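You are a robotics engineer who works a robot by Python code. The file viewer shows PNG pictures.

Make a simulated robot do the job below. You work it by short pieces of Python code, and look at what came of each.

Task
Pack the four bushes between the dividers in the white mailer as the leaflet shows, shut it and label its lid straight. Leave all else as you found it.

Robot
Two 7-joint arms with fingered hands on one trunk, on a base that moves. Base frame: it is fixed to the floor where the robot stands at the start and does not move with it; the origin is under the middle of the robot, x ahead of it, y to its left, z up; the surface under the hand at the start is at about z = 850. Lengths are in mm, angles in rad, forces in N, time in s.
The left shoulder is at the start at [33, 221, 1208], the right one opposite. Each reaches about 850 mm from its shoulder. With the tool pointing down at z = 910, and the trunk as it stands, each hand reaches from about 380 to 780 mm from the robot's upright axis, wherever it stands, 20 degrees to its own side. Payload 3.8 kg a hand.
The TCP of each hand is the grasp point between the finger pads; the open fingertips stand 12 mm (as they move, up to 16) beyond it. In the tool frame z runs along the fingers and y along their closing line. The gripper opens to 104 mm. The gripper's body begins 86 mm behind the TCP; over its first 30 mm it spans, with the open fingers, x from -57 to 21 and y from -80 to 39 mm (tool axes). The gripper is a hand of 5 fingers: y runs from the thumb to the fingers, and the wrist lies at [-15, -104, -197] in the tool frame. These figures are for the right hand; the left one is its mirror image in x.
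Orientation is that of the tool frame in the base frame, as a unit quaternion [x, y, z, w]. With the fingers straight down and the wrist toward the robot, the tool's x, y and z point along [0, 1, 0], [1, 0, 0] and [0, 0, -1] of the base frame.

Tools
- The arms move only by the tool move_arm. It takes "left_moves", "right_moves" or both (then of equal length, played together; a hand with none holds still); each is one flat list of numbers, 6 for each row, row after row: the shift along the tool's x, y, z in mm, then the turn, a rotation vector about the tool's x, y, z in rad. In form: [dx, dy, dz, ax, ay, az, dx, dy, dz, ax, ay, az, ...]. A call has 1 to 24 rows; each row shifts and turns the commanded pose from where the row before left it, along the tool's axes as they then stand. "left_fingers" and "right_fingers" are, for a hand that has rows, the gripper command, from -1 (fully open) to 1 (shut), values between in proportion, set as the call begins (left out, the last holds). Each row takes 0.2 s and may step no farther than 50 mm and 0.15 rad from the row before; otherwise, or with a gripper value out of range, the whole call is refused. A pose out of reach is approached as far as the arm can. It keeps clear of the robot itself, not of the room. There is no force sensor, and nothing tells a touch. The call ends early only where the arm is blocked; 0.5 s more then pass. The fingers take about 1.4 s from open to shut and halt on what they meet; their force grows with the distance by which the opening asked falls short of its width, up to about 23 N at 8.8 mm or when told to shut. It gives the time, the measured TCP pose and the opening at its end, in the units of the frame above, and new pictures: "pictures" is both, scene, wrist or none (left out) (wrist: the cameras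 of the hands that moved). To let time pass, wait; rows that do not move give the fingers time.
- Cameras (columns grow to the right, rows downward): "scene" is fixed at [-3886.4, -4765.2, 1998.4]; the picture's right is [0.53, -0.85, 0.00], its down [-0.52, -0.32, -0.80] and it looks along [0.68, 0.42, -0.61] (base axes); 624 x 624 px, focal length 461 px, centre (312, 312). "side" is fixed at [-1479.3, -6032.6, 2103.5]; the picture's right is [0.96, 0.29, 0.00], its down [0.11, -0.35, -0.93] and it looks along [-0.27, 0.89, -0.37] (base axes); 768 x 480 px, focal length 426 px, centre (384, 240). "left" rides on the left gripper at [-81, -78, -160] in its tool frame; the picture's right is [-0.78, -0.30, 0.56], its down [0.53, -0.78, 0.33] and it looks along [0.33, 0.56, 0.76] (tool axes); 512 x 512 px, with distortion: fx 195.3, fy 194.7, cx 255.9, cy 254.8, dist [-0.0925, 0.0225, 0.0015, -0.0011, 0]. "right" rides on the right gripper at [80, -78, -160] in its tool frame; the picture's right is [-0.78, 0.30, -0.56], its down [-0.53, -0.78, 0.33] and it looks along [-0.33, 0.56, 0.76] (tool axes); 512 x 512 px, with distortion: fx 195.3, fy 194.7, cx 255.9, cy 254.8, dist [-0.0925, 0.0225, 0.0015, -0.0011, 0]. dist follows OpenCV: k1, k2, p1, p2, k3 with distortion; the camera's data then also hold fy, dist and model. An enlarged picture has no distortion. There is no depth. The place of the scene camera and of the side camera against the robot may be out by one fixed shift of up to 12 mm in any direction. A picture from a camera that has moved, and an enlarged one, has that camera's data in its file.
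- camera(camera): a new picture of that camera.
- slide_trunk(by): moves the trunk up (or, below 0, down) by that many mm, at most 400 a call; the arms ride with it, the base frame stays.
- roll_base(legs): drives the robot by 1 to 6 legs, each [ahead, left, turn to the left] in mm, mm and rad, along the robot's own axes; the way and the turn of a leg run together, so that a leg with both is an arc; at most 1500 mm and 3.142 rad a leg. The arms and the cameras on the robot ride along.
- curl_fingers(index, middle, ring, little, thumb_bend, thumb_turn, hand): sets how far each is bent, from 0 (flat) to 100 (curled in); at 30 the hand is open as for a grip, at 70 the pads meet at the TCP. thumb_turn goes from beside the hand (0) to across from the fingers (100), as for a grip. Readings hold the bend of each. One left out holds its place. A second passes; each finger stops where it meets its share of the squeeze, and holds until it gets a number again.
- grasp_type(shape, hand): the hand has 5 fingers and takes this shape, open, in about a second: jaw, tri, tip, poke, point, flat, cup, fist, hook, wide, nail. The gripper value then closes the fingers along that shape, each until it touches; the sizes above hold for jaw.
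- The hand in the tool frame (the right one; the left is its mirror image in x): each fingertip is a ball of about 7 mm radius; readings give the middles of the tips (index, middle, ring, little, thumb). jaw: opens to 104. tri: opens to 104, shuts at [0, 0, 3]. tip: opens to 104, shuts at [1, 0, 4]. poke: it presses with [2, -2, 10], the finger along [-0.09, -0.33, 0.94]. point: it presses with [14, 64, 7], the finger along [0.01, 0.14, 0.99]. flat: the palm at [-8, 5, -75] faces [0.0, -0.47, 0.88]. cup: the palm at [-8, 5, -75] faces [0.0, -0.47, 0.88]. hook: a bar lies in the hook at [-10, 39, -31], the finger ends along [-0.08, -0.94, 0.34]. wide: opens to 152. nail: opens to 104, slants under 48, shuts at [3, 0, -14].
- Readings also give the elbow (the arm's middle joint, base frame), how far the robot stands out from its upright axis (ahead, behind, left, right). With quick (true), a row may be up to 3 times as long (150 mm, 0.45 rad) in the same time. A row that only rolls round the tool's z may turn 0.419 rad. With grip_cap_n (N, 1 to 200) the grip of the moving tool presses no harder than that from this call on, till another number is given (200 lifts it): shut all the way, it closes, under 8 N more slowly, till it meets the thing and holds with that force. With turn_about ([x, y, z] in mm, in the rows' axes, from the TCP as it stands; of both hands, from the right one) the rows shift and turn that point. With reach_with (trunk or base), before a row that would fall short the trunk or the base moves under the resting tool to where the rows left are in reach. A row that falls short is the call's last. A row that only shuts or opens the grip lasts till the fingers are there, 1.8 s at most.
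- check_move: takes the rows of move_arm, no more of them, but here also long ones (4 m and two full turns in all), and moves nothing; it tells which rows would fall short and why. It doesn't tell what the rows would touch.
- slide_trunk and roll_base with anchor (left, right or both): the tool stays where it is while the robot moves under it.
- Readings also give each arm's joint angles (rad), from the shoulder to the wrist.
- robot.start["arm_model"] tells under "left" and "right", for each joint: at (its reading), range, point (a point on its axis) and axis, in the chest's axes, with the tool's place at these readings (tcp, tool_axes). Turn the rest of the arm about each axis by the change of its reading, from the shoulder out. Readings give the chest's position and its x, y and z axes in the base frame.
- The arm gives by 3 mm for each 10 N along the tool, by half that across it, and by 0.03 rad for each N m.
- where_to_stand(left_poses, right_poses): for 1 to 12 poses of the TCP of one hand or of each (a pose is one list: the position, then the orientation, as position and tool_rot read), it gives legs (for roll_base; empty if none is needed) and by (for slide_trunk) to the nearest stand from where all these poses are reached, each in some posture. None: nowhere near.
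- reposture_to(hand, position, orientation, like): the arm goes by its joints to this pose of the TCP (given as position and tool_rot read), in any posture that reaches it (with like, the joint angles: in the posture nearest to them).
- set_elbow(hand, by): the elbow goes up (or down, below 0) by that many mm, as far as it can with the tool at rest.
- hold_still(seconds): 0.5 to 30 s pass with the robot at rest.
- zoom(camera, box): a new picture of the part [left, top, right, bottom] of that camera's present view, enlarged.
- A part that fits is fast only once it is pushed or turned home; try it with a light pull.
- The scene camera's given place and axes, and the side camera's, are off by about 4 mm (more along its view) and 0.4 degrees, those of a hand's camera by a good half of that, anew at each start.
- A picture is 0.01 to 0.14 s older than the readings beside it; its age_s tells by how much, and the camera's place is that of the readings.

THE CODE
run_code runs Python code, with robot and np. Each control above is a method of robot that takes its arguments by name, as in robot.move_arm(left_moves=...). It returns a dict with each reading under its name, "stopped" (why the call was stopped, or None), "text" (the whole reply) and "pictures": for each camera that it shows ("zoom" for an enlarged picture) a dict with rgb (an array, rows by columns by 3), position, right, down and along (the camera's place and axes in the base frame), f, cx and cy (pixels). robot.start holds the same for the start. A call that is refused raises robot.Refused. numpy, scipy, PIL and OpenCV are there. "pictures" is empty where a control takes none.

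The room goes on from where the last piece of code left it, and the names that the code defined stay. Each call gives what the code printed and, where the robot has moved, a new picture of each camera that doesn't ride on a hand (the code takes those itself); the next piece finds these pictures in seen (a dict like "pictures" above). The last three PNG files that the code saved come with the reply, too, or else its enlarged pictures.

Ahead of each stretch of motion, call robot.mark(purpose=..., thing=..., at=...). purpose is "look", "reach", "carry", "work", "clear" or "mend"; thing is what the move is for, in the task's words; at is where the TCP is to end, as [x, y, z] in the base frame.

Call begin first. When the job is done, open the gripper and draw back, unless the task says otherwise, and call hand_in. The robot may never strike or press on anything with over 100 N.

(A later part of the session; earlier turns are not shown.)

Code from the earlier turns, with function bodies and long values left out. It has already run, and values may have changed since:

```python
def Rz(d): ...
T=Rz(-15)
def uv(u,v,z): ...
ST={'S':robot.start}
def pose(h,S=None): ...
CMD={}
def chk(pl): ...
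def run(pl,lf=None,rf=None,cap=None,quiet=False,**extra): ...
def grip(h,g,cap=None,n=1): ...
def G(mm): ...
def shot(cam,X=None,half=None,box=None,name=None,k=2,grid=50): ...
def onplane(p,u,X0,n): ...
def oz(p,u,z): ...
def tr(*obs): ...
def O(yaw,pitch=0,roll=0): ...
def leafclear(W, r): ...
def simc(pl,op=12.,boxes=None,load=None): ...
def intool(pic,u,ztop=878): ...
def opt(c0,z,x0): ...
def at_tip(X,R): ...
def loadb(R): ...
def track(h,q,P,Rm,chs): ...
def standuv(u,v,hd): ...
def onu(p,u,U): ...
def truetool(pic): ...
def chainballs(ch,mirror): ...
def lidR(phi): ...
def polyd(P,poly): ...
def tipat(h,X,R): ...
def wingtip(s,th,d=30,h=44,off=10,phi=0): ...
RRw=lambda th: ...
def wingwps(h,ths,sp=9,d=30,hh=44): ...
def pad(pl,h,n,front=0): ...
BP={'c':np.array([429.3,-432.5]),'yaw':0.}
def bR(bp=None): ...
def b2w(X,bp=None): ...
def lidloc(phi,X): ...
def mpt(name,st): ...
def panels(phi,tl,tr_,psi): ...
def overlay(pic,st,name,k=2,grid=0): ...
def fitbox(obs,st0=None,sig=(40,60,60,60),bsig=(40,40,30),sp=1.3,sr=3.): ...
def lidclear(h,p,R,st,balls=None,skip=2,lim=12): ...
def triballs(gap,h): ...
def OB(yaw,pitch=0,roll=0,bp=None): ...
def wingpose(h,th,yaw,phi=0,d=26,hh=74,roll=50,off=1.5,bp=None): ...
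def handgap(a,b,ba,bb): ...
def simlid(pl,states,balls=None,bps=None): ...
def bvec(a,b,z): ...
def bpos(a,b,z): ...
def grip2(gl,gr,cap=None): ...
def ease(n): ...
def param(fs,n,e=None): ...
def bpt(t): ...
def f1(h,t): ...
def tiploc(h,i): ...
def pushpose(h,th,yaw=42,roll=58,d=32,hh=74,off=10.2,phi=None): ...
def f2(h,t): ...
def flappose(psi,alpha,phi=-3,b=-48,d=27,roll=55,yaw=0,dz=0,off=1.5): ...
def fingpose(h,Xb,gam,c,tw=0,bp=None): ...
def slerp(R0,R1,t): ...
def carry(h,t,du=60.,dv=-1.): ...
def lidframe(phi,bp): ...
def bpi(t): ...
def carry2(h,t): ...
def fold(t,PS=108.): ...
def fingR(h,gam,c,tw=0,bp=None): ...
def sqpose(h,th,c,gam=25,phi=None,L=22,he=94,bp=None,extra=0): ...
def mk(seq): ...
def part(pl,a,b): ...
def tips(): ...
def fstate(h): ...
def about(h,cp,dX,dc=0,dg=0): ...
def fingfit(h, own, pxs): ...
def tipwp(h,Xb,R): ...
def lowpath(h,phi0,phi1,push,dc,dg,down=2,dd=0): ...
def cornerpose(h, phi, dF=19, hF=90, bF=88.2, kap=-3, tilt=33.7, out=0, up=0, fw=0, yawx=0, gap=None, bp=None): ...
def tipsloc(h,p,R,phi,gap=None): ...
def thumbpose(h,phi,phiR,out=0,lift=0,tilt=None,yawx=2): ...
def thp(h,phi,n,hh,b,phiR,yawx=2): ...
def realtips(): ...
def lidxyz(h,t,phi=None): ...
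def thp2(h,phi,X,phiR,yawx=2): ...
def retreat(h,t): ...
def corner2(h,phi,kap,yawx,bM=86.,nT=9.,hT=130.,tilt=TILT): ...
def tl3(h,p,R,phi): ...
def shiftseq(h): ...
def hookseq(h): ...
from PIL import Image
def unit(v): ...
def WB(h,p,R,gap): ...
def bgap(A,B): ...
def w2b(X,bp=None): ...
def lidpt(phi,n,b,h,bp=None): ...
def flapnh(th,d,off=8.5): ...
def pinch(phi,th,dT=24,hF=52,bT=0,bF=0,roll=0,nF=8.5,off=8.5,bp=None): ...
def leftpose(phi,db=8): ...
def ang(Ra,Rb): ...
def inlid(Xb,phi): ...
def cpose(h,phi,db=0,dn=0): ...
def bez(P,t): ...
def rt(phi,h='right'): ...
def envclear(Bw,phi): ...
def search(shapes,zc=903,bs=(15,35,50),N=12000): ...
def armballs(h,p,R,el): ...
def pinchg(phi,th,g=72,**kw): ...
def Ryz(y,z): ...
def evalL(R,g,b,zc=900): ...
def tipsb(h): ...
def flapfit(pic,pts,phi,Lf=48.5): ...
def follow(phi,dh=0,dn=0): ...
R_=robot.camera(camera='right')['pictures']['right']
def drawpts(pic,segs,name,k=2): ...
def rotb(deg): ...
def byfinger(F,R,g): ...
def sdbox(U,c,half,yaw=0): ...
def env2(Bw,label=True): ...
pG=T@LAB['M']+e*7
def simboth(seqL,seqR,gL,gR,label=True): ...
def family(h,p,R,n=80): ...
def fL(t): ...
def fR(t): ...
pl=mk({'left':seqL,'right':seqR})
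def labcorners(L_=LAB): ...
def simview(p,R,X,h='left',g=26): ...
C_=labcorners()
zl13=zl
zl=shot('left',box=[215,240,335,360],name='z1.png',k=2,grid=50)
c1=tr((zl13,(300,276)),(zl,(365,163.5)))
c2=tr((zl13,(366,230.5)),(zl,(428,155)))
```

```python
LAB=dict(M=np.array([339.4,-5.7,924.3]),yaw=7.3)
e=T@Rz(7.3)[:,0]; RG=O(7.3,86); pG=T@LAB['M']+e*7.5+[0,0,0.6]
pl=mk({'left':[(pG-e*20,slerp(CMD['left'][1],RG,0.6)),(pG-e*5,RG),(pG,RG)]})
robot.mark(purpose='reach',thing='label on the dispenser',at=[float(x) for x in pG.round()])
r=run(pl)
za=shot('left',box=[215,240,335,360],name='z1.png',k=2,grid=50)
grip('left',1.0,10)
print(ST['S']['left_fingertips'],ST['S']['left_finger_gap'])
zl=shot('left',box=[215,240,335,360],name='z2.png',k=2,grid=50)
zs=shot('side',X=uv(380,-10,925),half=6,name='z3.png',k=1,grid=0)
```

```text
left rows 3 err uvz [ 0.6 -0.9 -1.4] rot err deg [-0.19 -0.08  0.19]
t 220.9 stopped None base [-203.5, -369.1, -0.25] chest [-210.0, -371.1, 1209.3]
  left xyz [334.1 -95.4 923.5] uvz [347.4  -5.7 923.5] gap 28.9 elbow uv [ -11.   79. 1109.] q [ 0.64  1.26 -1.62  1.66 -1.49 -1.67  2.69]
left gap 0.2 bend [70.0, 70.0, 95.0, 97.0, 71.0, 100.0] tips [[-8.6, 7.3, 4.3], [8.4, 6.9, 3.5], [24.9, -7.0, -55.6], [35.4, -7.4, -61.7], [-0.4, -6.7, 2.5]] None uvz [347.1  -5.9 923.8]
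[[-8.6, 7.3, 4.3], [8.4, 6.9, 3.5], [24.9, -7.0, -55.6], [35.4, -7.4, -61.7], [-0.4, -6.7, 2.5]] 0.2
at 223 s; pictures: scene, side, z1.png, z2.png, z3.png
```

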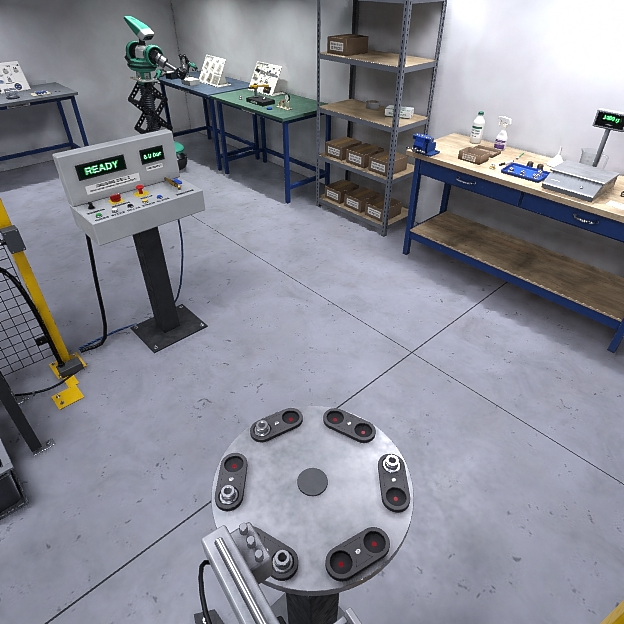

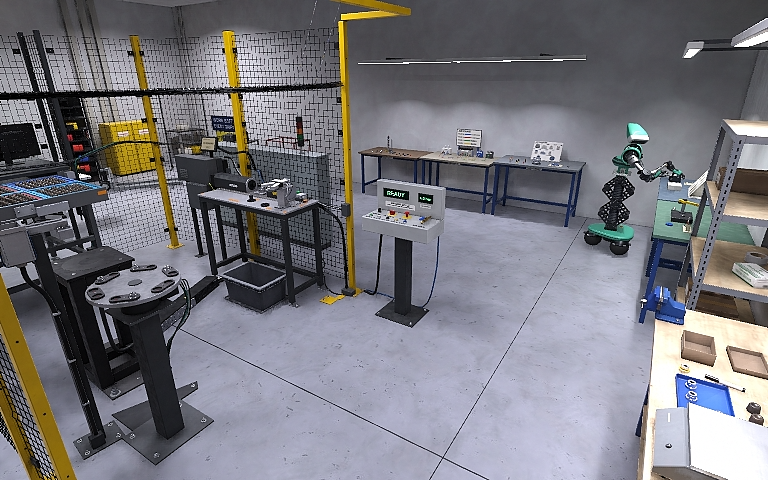

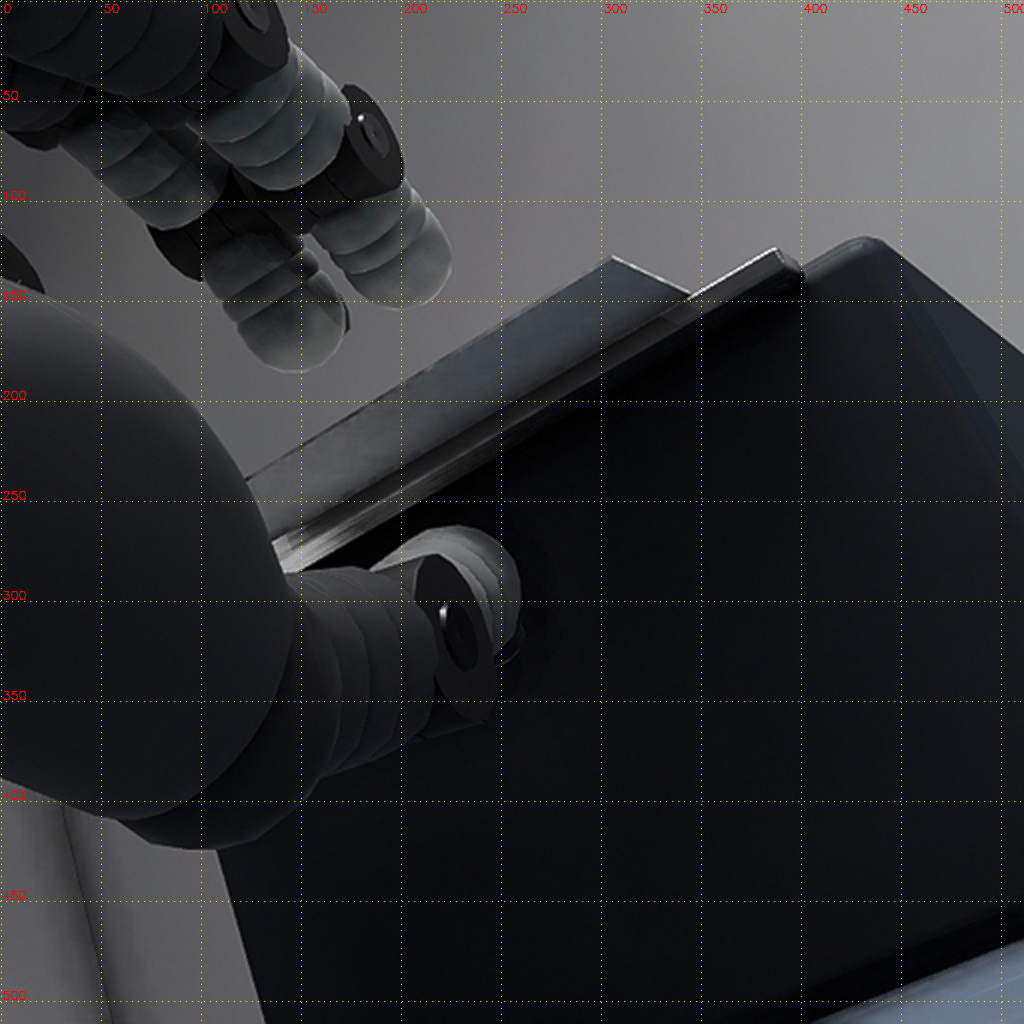

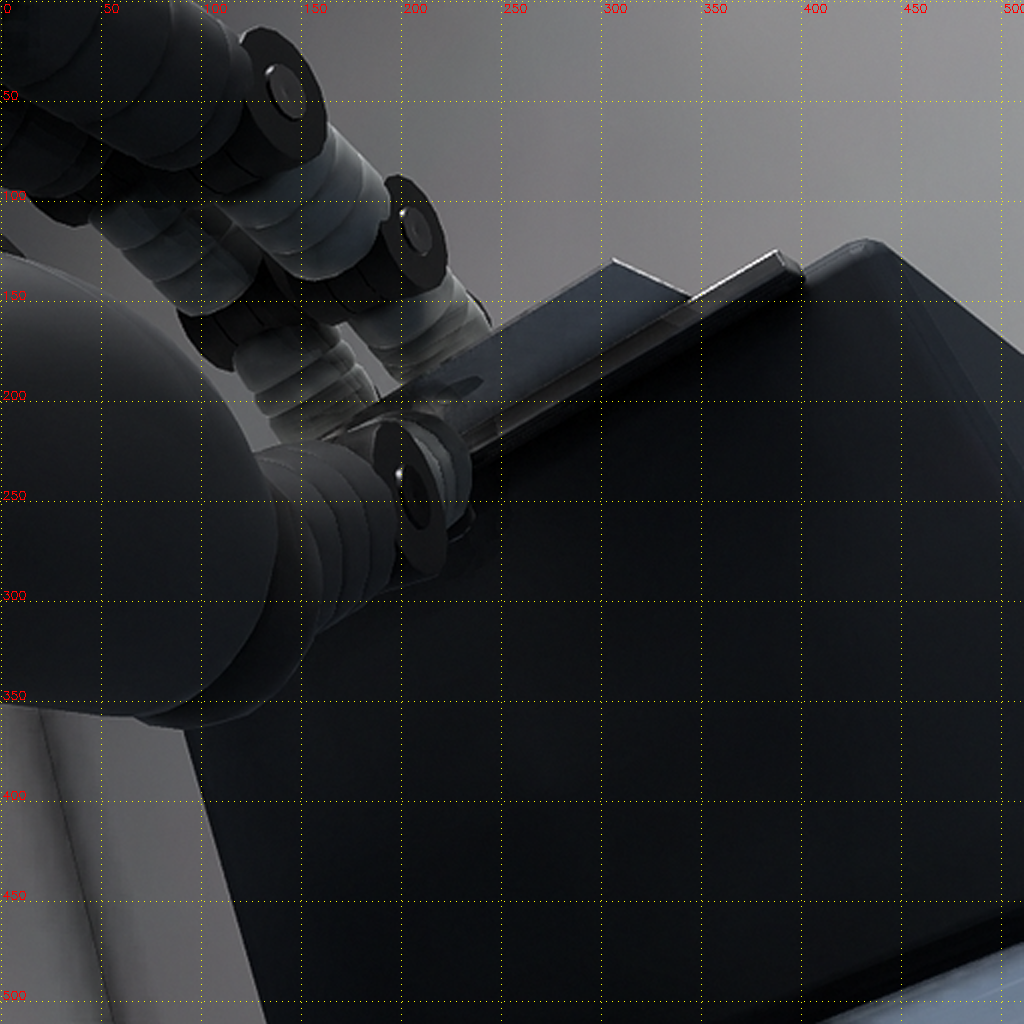

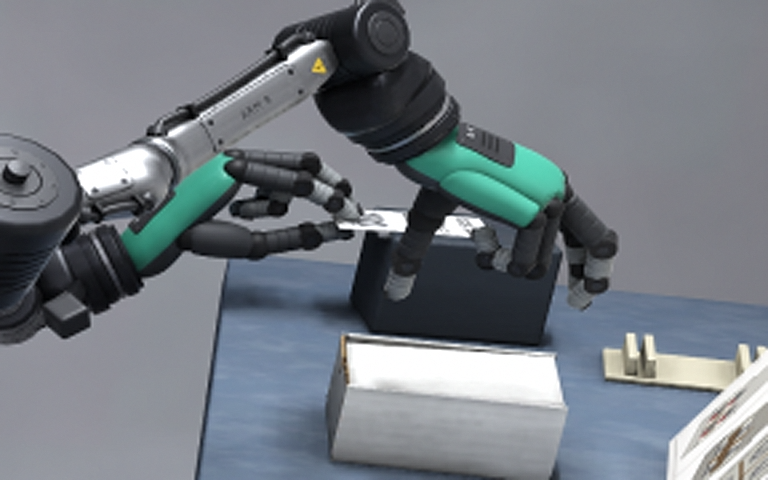

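```python
up=np.array([0,0,1.])
seq=[(pG-e*5+up*1.5,RG),(pG-e*14+up*6,RG),(pG-e*25+up*15,RG),(pG-e*35+up*28,RG)]
pl=mk({'left':seq})
robot.mark(purpose='carry',thing='label',at=[float(x) for x in seq[-1][0].round()])
r=run(pl)
print(ST['S']['left_fingertips'],ST['S']['left_finger_gap'])
zl=shot('left',box=[215,230,355,370],name='z1.png',k=2,grid=50)
zs=shot('side',X=uv(370,-10,940),half=6,name='z3.png',k=1,grid=0)
R_=robot.camera(camera='right')['pictures']['right']; Image.fromarray(R_['rgb']).resize((1024,1024)).save('z2.png')
```

```text
left rows 4 err uvz [-1.5 -1.1 -2.1] rot err deg [-0.19  0.22  0.25]
t 223.9 stopped None base [-203.5, -369.1, -0.25] chest [-209.8, -371.3, 1209.3]
  left xyz [297.4 -90.3 950.8] uvz [310.6 -10.3 950.8] gap 0.3 elbow uv [ -33.   91. 1136.] q [ 0.61  1.4  -1.63  1.85 -1.52 -1.72  2.64]
[[-8.9, 5.4, 3.7], [8.3, 4.8, 3.2], [24.3, -4.6, -64.9], [37.0, -6.7, -70.1], [-0.4, -6.1, 2.1]] 0.3
Traceback (most recent call last):
  File "code204", line 7, in <module>
    zl=shot('left',box=[215,230,355,370],name='z1.png',k=2,grid=50)
  File "code17", line 83, in shot
    if name: up(p,name,k,grid)
             ~~^^^^^^^^^^^^^^^
TypeError: 'numpy.ndarray' object is not callable
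at 224 s; pictures: scene, side, 747_zoom.png
```

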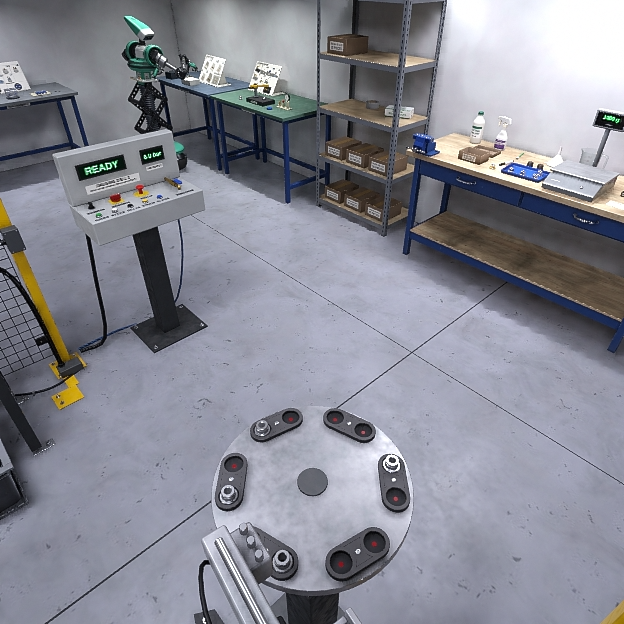

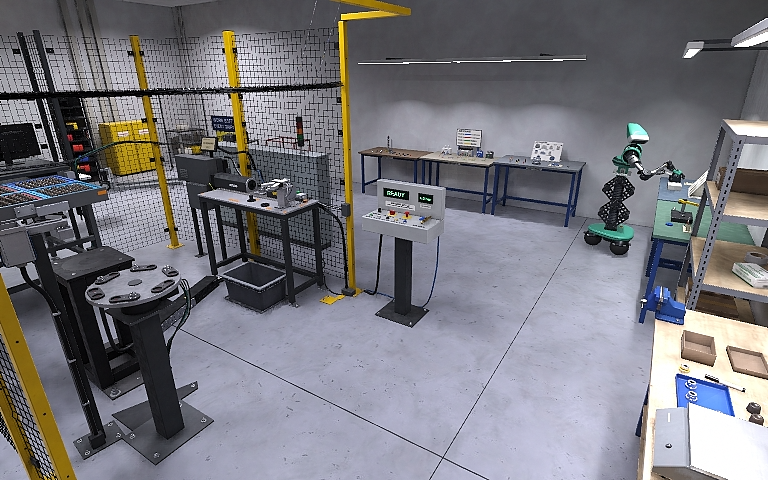

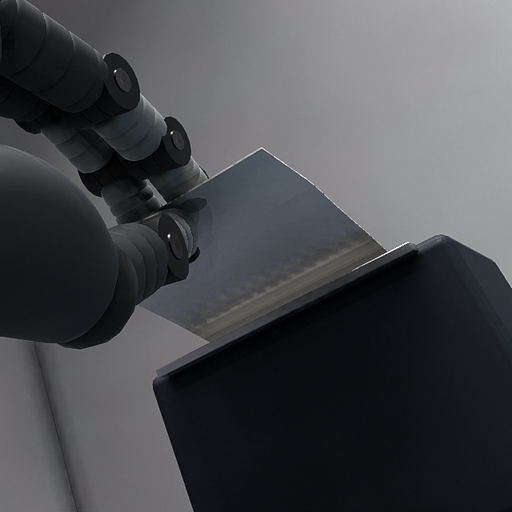

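```python
import cv2
ZU=np.array([0,0,1.])
def up(p,name,k=2,grid=50):
    im=np.ascontiguousarray(p['rgb'] if isinstance(p,dict) else p)
    im=cv2.resize(im,None,fx=k,fy=k,interpolation=cv2.INTER_CUBIC)
    if grid:
        H,W_=im.shape[:2]
        for g in range(0,W_//k+1,grid):
            x=min(W_-1,int((g+0.5)*k)); im[::6,x]=(255,255,0); cv2.putText(im,str(g),(x+2,12),cv2.FONT_HERSHEY_SIMPLEX,0.4,(255,0,0),1)
        for g in range(0,H//k+1,grid):
            y=min(H-1,int((g+0.5)*k)); im[y,::6]=(255,255,0); cv2.putText(im,str(g),(2,y-2),cv2.FONT_HERSHEY_SIMPLEX,0.4,(255,0,0),1)
    Image.fromarray(im).save(name)
zl=shot('left',box=[215,230,355,370],name='z1.png',k=2,grid=50)
zs=shot('side',X=uv(370,-10,940),half=6,name='z3.png',k=1,grid=0)
zr=shot('right',X=uv(360,-10,935),half=40,name='z2.png',k=2,grid=50)
```

```text
at 224 s; pictures: z1.png, z3.png, z2.png
```

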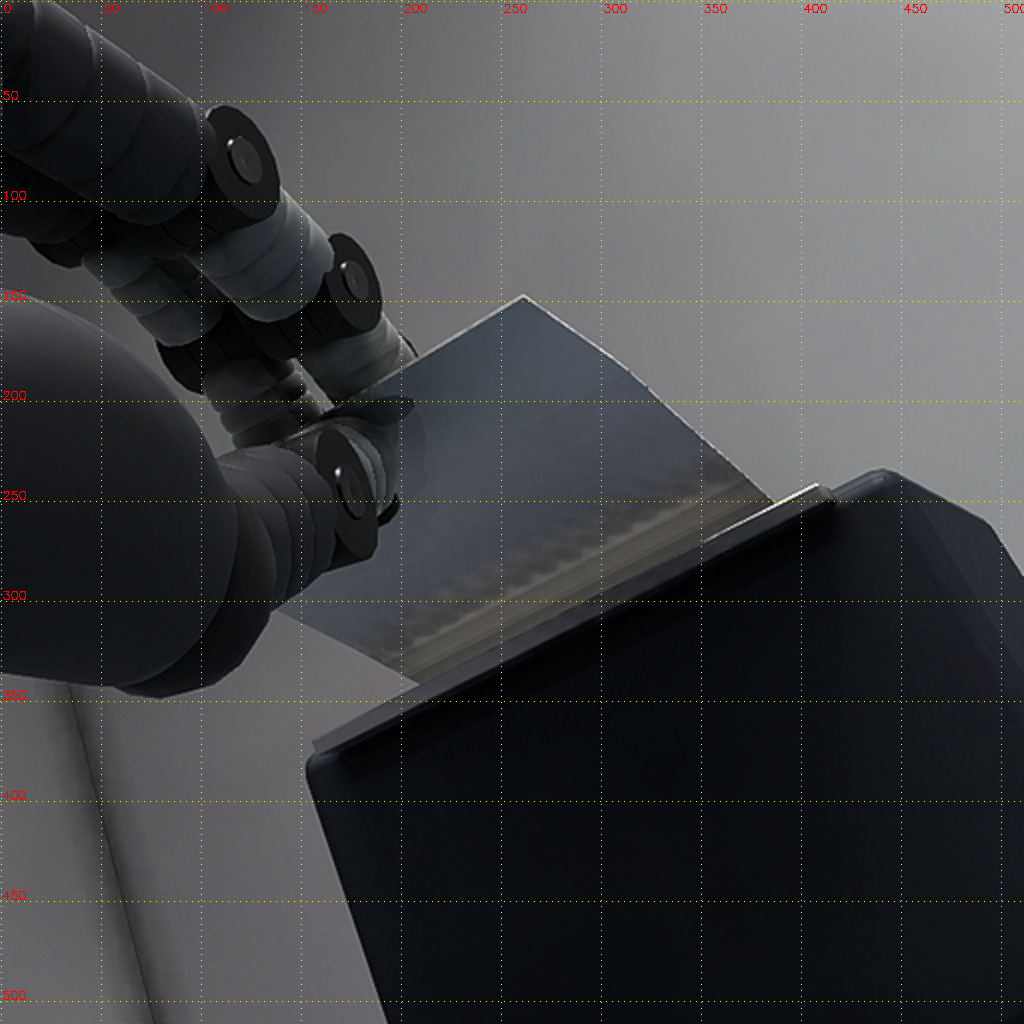

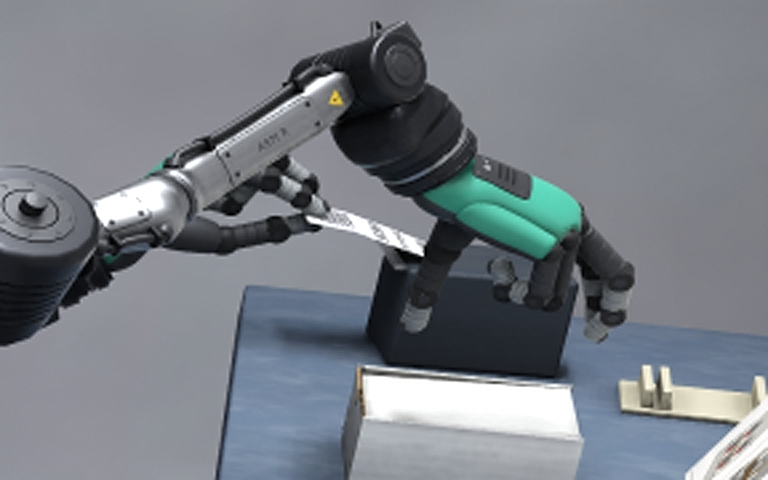

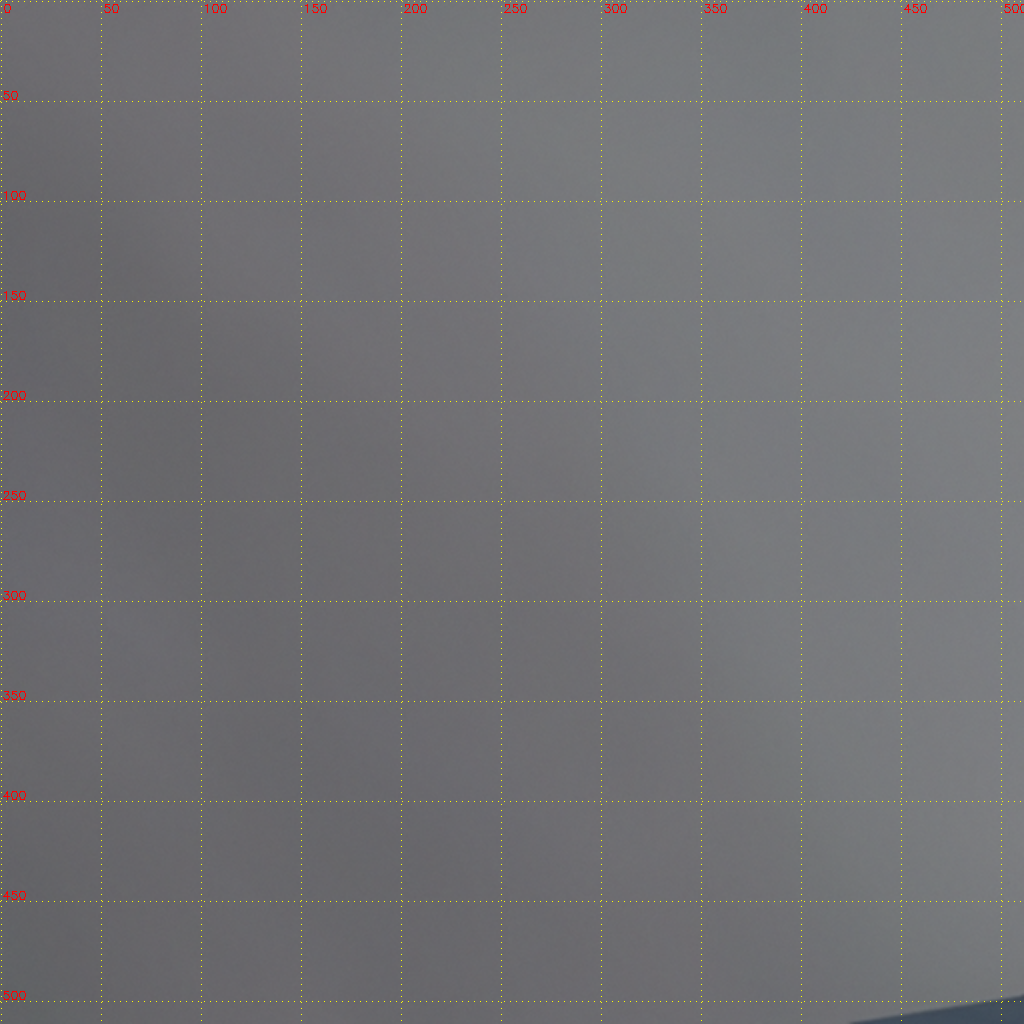

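```python
p0,R0=CMD['left']
seq=[(p0+T@[-6,-2,16],R0),(p0+T@[-9,-14,32],O(6.5,86)),(p0+T@[-8,-40,42],O(5.5,86)),(p0+T@[-4,-75,46],O(4.5,86))]
pl=mk({'left':seq})
robot.mark(purpose='carry',thing='label',at=[float(x) for x in bpos(-42,0,940).round()])
r=run(pl)
print(ST['S']['left_fingertips'],ST['S']['left_finger_gap'])
zl=shot('left',box=[215,230,355,370],name='z1.png',k=2,grid=50)
zs=shot('side',X=uv(370,-90,980),half=6,name='z3.png',k=1,grid=0)
R_=robot.camera(camera='right')['pictures']['right']; up(R_,'z2.png',2,50)
```

```text
left rows 4 err uvz [-3.6 -0.8 -0.6] rot err deg [-0.15  0.   -0.29]
t 225.2 stopped None base [-203.5, -369.1, -0.25] chest [-209.9, -369.5, 1210.3]
  left xyz [ 272.2 -160.9  998.3] uvz [304.6 -85.  998.3] gap 0.3 elbow uv [ -39.   94. 1146.] q [ 0.61  1.43 -1.58  2.1  -1.56 -1.65  2.44]
[[-8.9, 5.4, 3.7], [8.3, 4.8, 3.2], [24.3, -4.6, -64.9], [37.0, -6.7, -70.1], [-0.4, -6.1, 2.1]] 0.3
at 225 s; pictures: scene, side, z1.png, z3.png, z2.png
```

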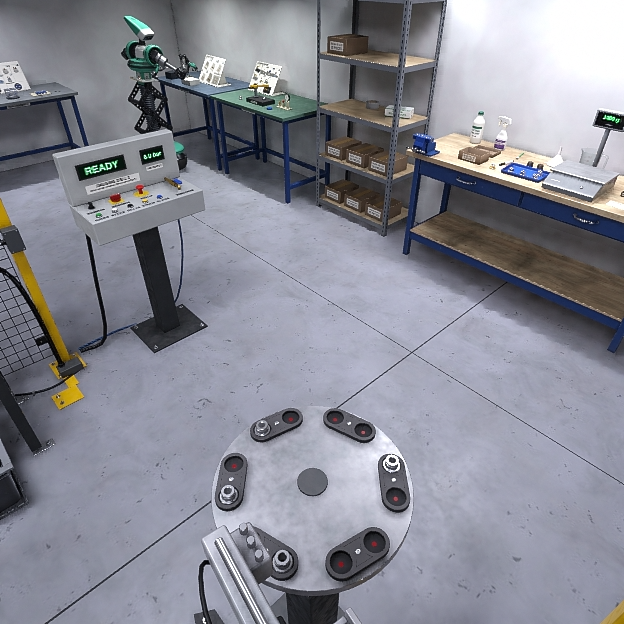

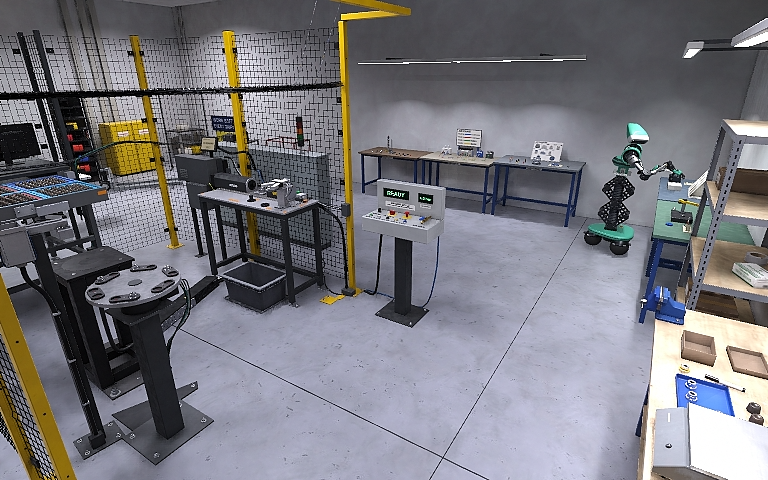

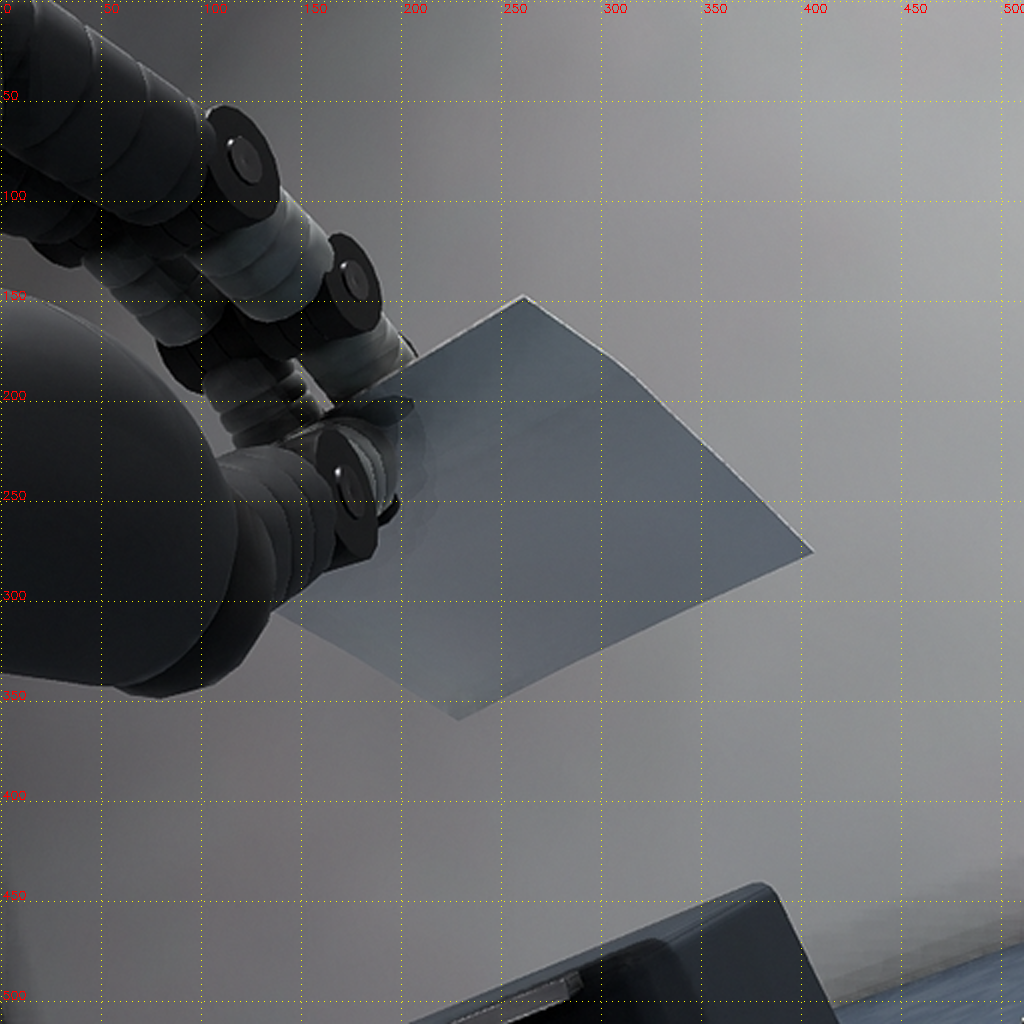

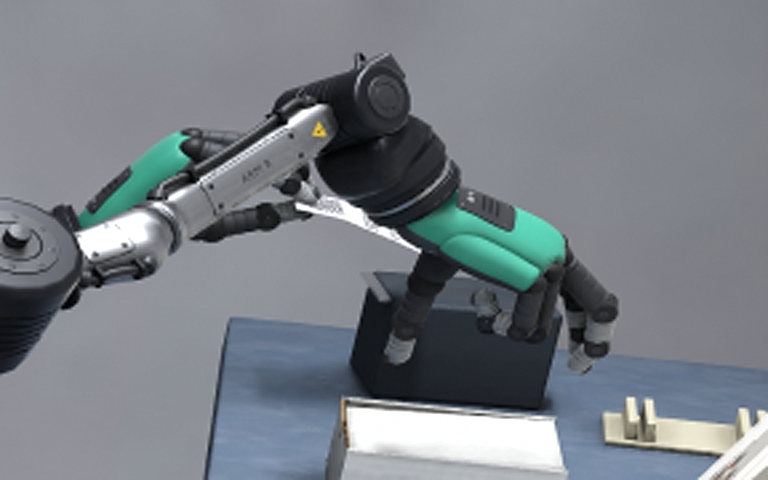

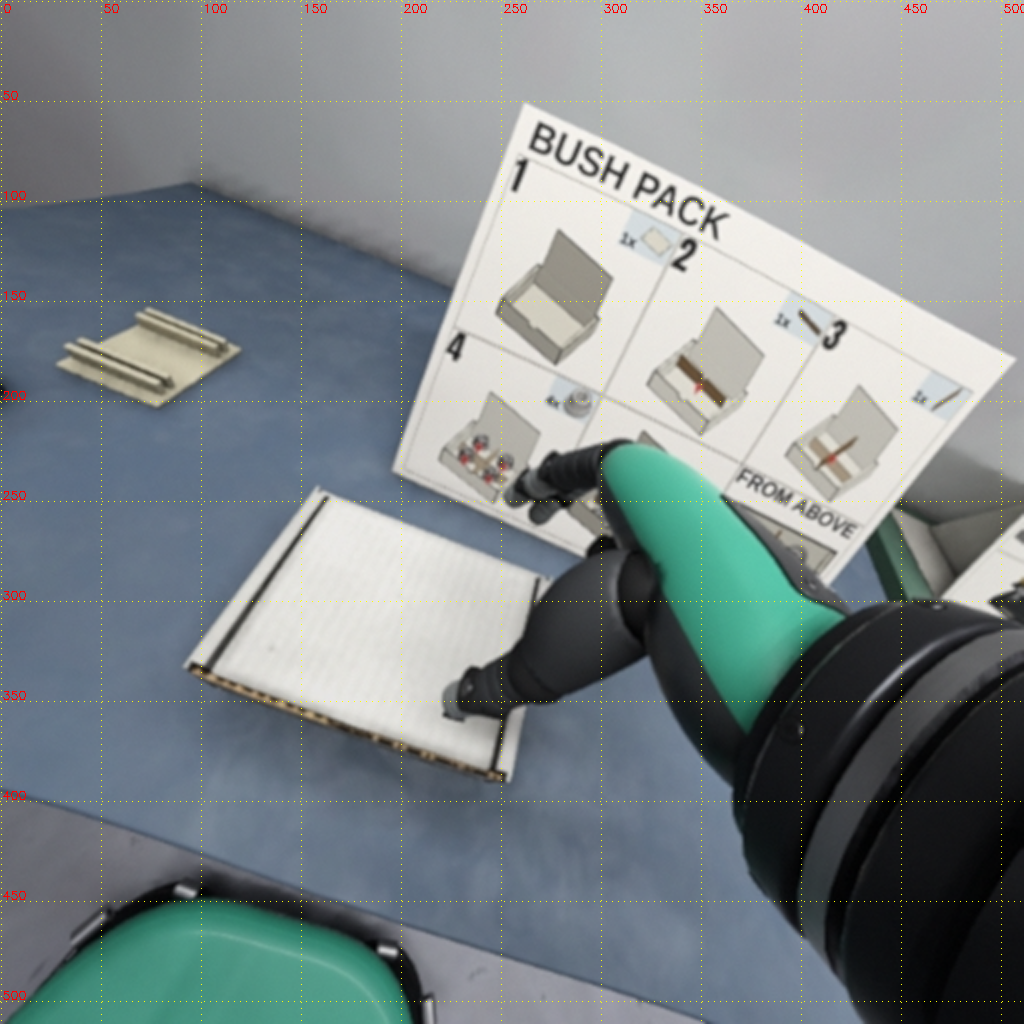

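```python
pl_,Rl_=pose('left')
def intool(pic,px,x):
    X=onplane(pic,px,pl_+Rl_[:,0]*x,Rl_[:,0]); return ((X-pl_)@Rl_)
for x0 in (0,-1.5,1.5):
    P_=[intool(zl,(261.5,147.5),-38+x0),intool(zl,(310,181),-38+x0),intool(zl,(406.5,275.5),-38+x0),intool(zl,(229,360),38+x0)]
    print(x0,np.round(P_,1).tolist(),'len',round(np.linalg.norm(P_[1]-P_[0]),1),round(np.linalg.norm(P_[2]-P_[1]),1),round(np.linalg.norm(P_[3]-P_[2]),1))
zr=shot('right',box=[85,220,285,420],name='z2.png',k=2,grid=50)
drawpts(zr,[([bpos(65,89.3,906.5),bpos(65,-89.3,906.5),bpos(-65,-89.3,906.5),bpos(-65,89.3,906.5),bpos(65,89.3,906.5)],(0,255,0))],'z1.png')
```

```text
0 [[-38.0, -6.2, -15.0], [-38.0, -7.7, 14.7], [-38.0, -27.3, 76.4], [38.0, -23.8, 87.4]] len 29.7 64.7 76.9
-1.5 [[-39.5, -8.9, -20.3], [-39.5, -10.3, 8.3], [-39.5, -29.2, 67.7], [36.5, -24.5, 84.2]] len 28.6 62.4 77.9
1.5 [[-36.5, -3.5, -9.6], [-36.5, -5.1, 21.1], [-36.5, -25.4, 85.1], [39.5, -23.1, 90.6]] len 30.8 67.1 76.2
at 225 s; pictures: z2.png, z1.png
```

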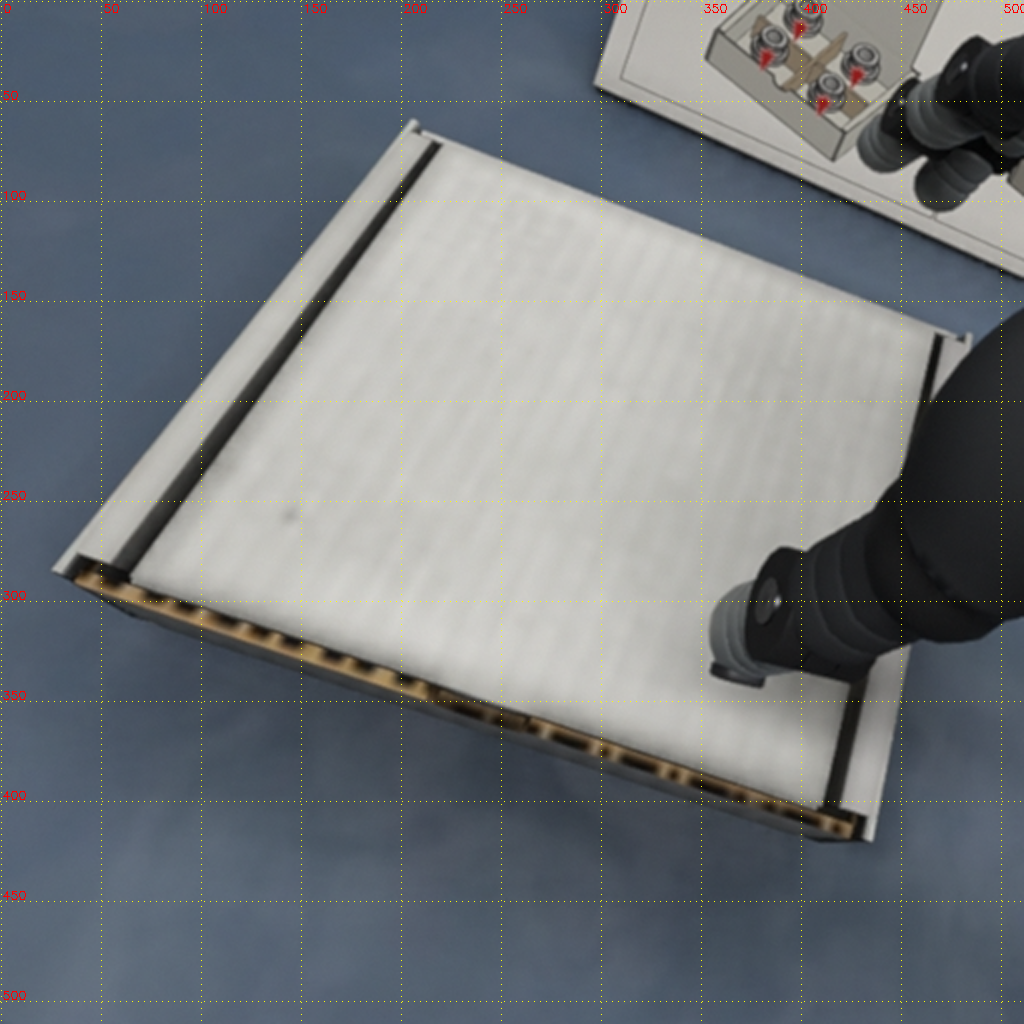

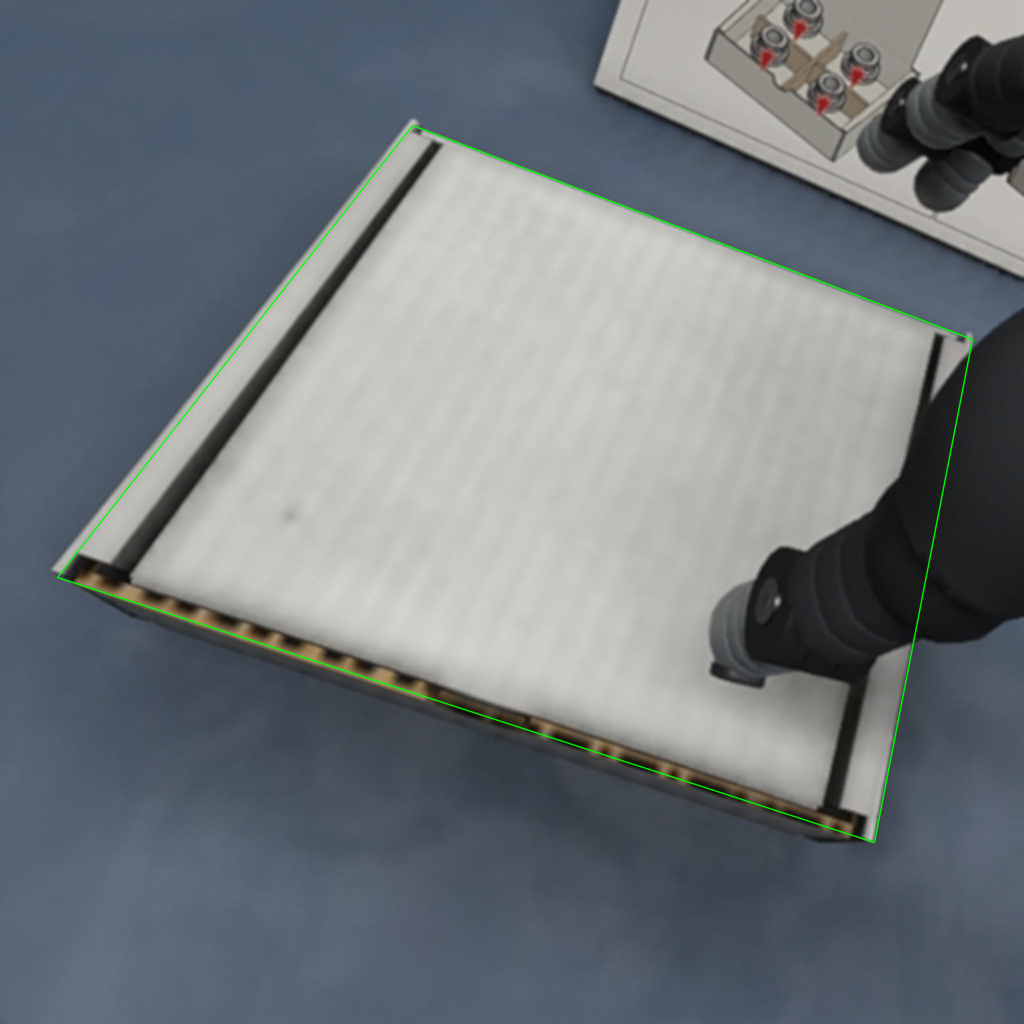

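```python
fitbox(obs=[(zr,(25.5,284.5),'oFL'),(zr,(436.5,420.5),'oFR'),(zr,(207,59.5),'oBL'),(zr,(485.5,166.5),'oBR'),(zr,(65,290),('lid',78,124,0.5))],sig=(40,1,1,1))
Bm=T@bR(BP)
RH=OB(0,84); pH=bpos(-38,-2,954)
p0,R0=CMD['left']; N=9
def ease(t,a=0.25,b=0.35):
    # trapezoid speed profile
    v=1/(1-a/2-b/2)
    if t<a: return v*t*t/(2*a)
    if t>1-b: return 1-v*(1-t)**2/(2*b)
    return v*(t-a/2)
def arc(P,n=200):
    pts=np.array([bez(P,t) for t in np.linspace(0,1,n)]); s=np.r_[0,np.cumsum(np.linalg.norm(np.diff(pts,axis=0),axis=1))]
    return (lambda f: np.array([np.interp(f*s[-1],s,pts[:,k]) for k in range(3)])),s[-1]
cv,Ln=arc([p0,p0+T@[8,-110,0],pH+bvec(-10,95,32),pH]); print(Ln); N=10
seqL=[(cv(ease((i+1)/N,0.15,0.35)),slerp(R0,RH,(i+1)/N)) for i in range(N)]
seqR=[CMD['right']]*N
simboth(seqL,seqR,lambda i:0,lambda i:max(6,91-15*i),label=False)
pl=mk({'left':seqL,'right':seqR}); chk(pl)
```

```text
res [0.5 0.4 1.  0.9 0.4]
box [ 419.6 -423.9    1.4] phi,wL,wR,flap [93.2 90.  90.  90. ] [[-0.3, 0.6, 0.9, -0.4, -0.1, -0.1]]
354.99847606148387
1 [ 310. -100.  999.] 16 0.4 {} | R 0 0.0 {} hands 323 e 0.0 0.0 [ 0.6  1.4 -1.6  2.1 -1.6 -1.6  2.4]
2 [ 316. -143.  998.] 43 0.4 {} | R 0 0.0 {} hands 287 e 0.0 0.0 [ 0.6  1.3 -1.6  2.1 -1.6 -1.6  2.3]
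3 [ 325. -189.  995.] 47 0.4 {} | R 0 0.0 {} hands 245 e 0.0 0.0 [ 0.6  1.2 -1.6  2.1 -1.5 -1.6  2.1]
4 [ 336. -235.  991.] 47 0.4 {} | R 0 0.0 {} hands 204 e 0.0 0.0 [ 0.7  1.  -1.6  2.1 -1.5 -1.6  2. ]
5 [ 348. -280.  986.] 47 0.4 {} | R 0 0.0 {} hands 168 e 0.0 0.0 [ 0.7  0.8 -1.6  2.  -1.5 -1.6  2. ]
6 [ 360. -326.  979.] 47 0.4 {} | R 0 0.0 {} hands 127 e 0.0 0.0 [ 0.7  0.7 -1.6  1.9 -1.5 -1.6  1.9]
7 [ 371. -369.  970.] 46 0.4 {'box': (34, 22)} | R 0 0.0 {} hands 84 e 0.0 0.0 [ 0.7  0.5 -1.5  1.8 -1.5 -1.6  1.9]
8 [ 378. -401.  962.] 34 0.4 {'box': (24, 22)} | R 0 0.0 {} hands 53 e 0.0 0.0 [ 0.7  0.4 -1.6  1.7 -1.5 -1.6  1.9]
9 [ 381. -420.  956.] 20 0.4 {'box': (18, 22), 'table': (36, 84)} | R 0 0.0 {} hands 36 e 0.0 0.0 [ 0.7  0.4 -1.6  1.6 -1.5 -1.5  1.9]
10 [ 382. -427.  954.] 7 0.4 {'box': (16, 22), 'table': (34, 84)} | R 0 0.0 {} hands 31 e 0.0 0.0 [ 0.7  0.4 -1.6  1.6 -1.5 -1.5  1.9]
every row is in reach
left fingertips at the last pose, as now bent (base frame): [[257.0, -521.0, 958.0], [261.0, -504.0, 958.0], [198.0, -471.0, 955.0], [196.0, -458.0, 955.0], [257.0, -511.0, 947.0]]
right fingertips at the last pose, as now bent (base frame): [[344.0, -568.0, 980.0], [339.0, -585.0, 974.0], [268.0, -601.0, 1019.0], [263.0, -614.0, 1021.0], [240.0, -549.0, 968.0]]
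at 225 s; pictures: scene, side
```

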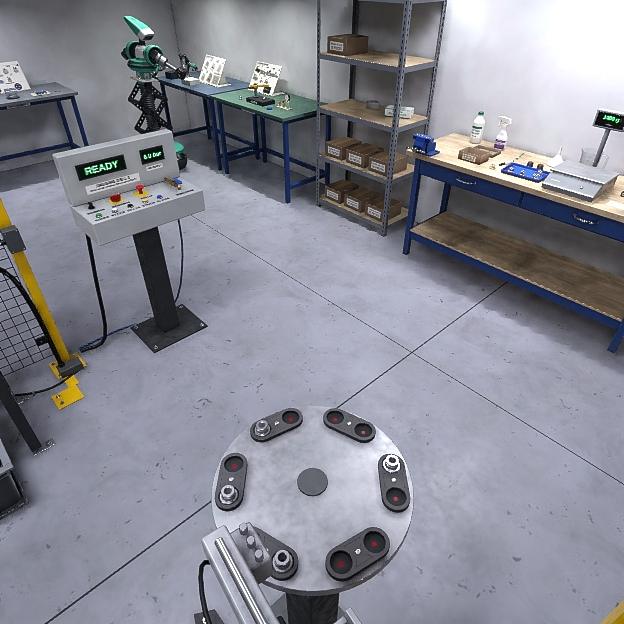

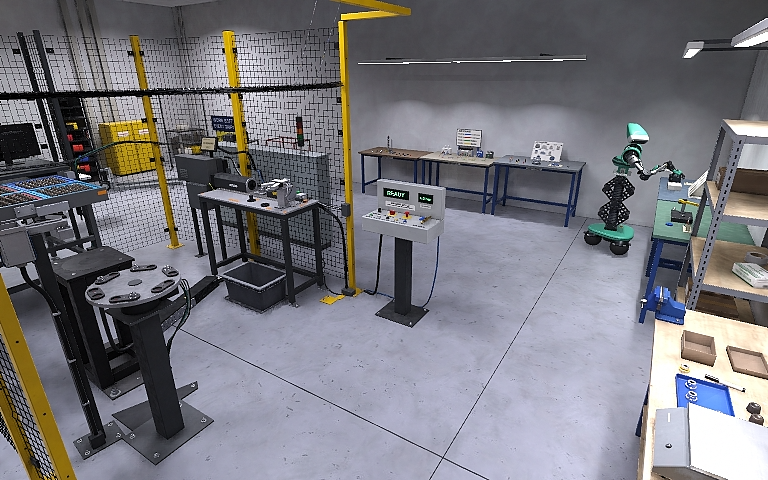

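```python
robot.mark(purpose='carry',thing='label',at=[float(x) for x in pH.round()])
r=run(pl,rf=G(8))
zl=shot('left',box=[215,230,375,390],name='z1.png',k=2,grid=50)
zr=shot('right',box=[85,220,285,420],name='z2.png',k=2,grid=50)
zs=shot('side',X=uv(400,-440,930),half=6,name='z3.png',k=1,grid=0)
```

```text
left rows 10 err uvz [-3.2 -0.7  1.8] rot err deg [ 0.05 -0.16 -0.12]
right rows 10 err uvz [ 0.7 -0.9  1.5] rot err deg [-0.16 -0.08 -0.2 ]
t 227.7 stopped None base [-203.5, -369.1, -0.25] chest [-209.8, -370.0, 1210.6]
  left xyz [ 254.9 -510.9  955.8] uvz [ 378.4 -427.5  955.8] gap 0.3 elbow uv [  92. -111.  974.] q [ 0.69  0.35 -1.56  1.62 -1.5  -1.55  1.87]
  right xyz [ 290.3 -564.6  976.5] uvz [ 426.5 -470.2  976.5] gap 7.4 elbow uv [ 116. -803. 1050.] q [ 0.85  0.7  -0.85  2.01  0.59 -1.26  1.12]
at 228 s; pictures: scene, side, z1.png, z2.png, z3.png
```

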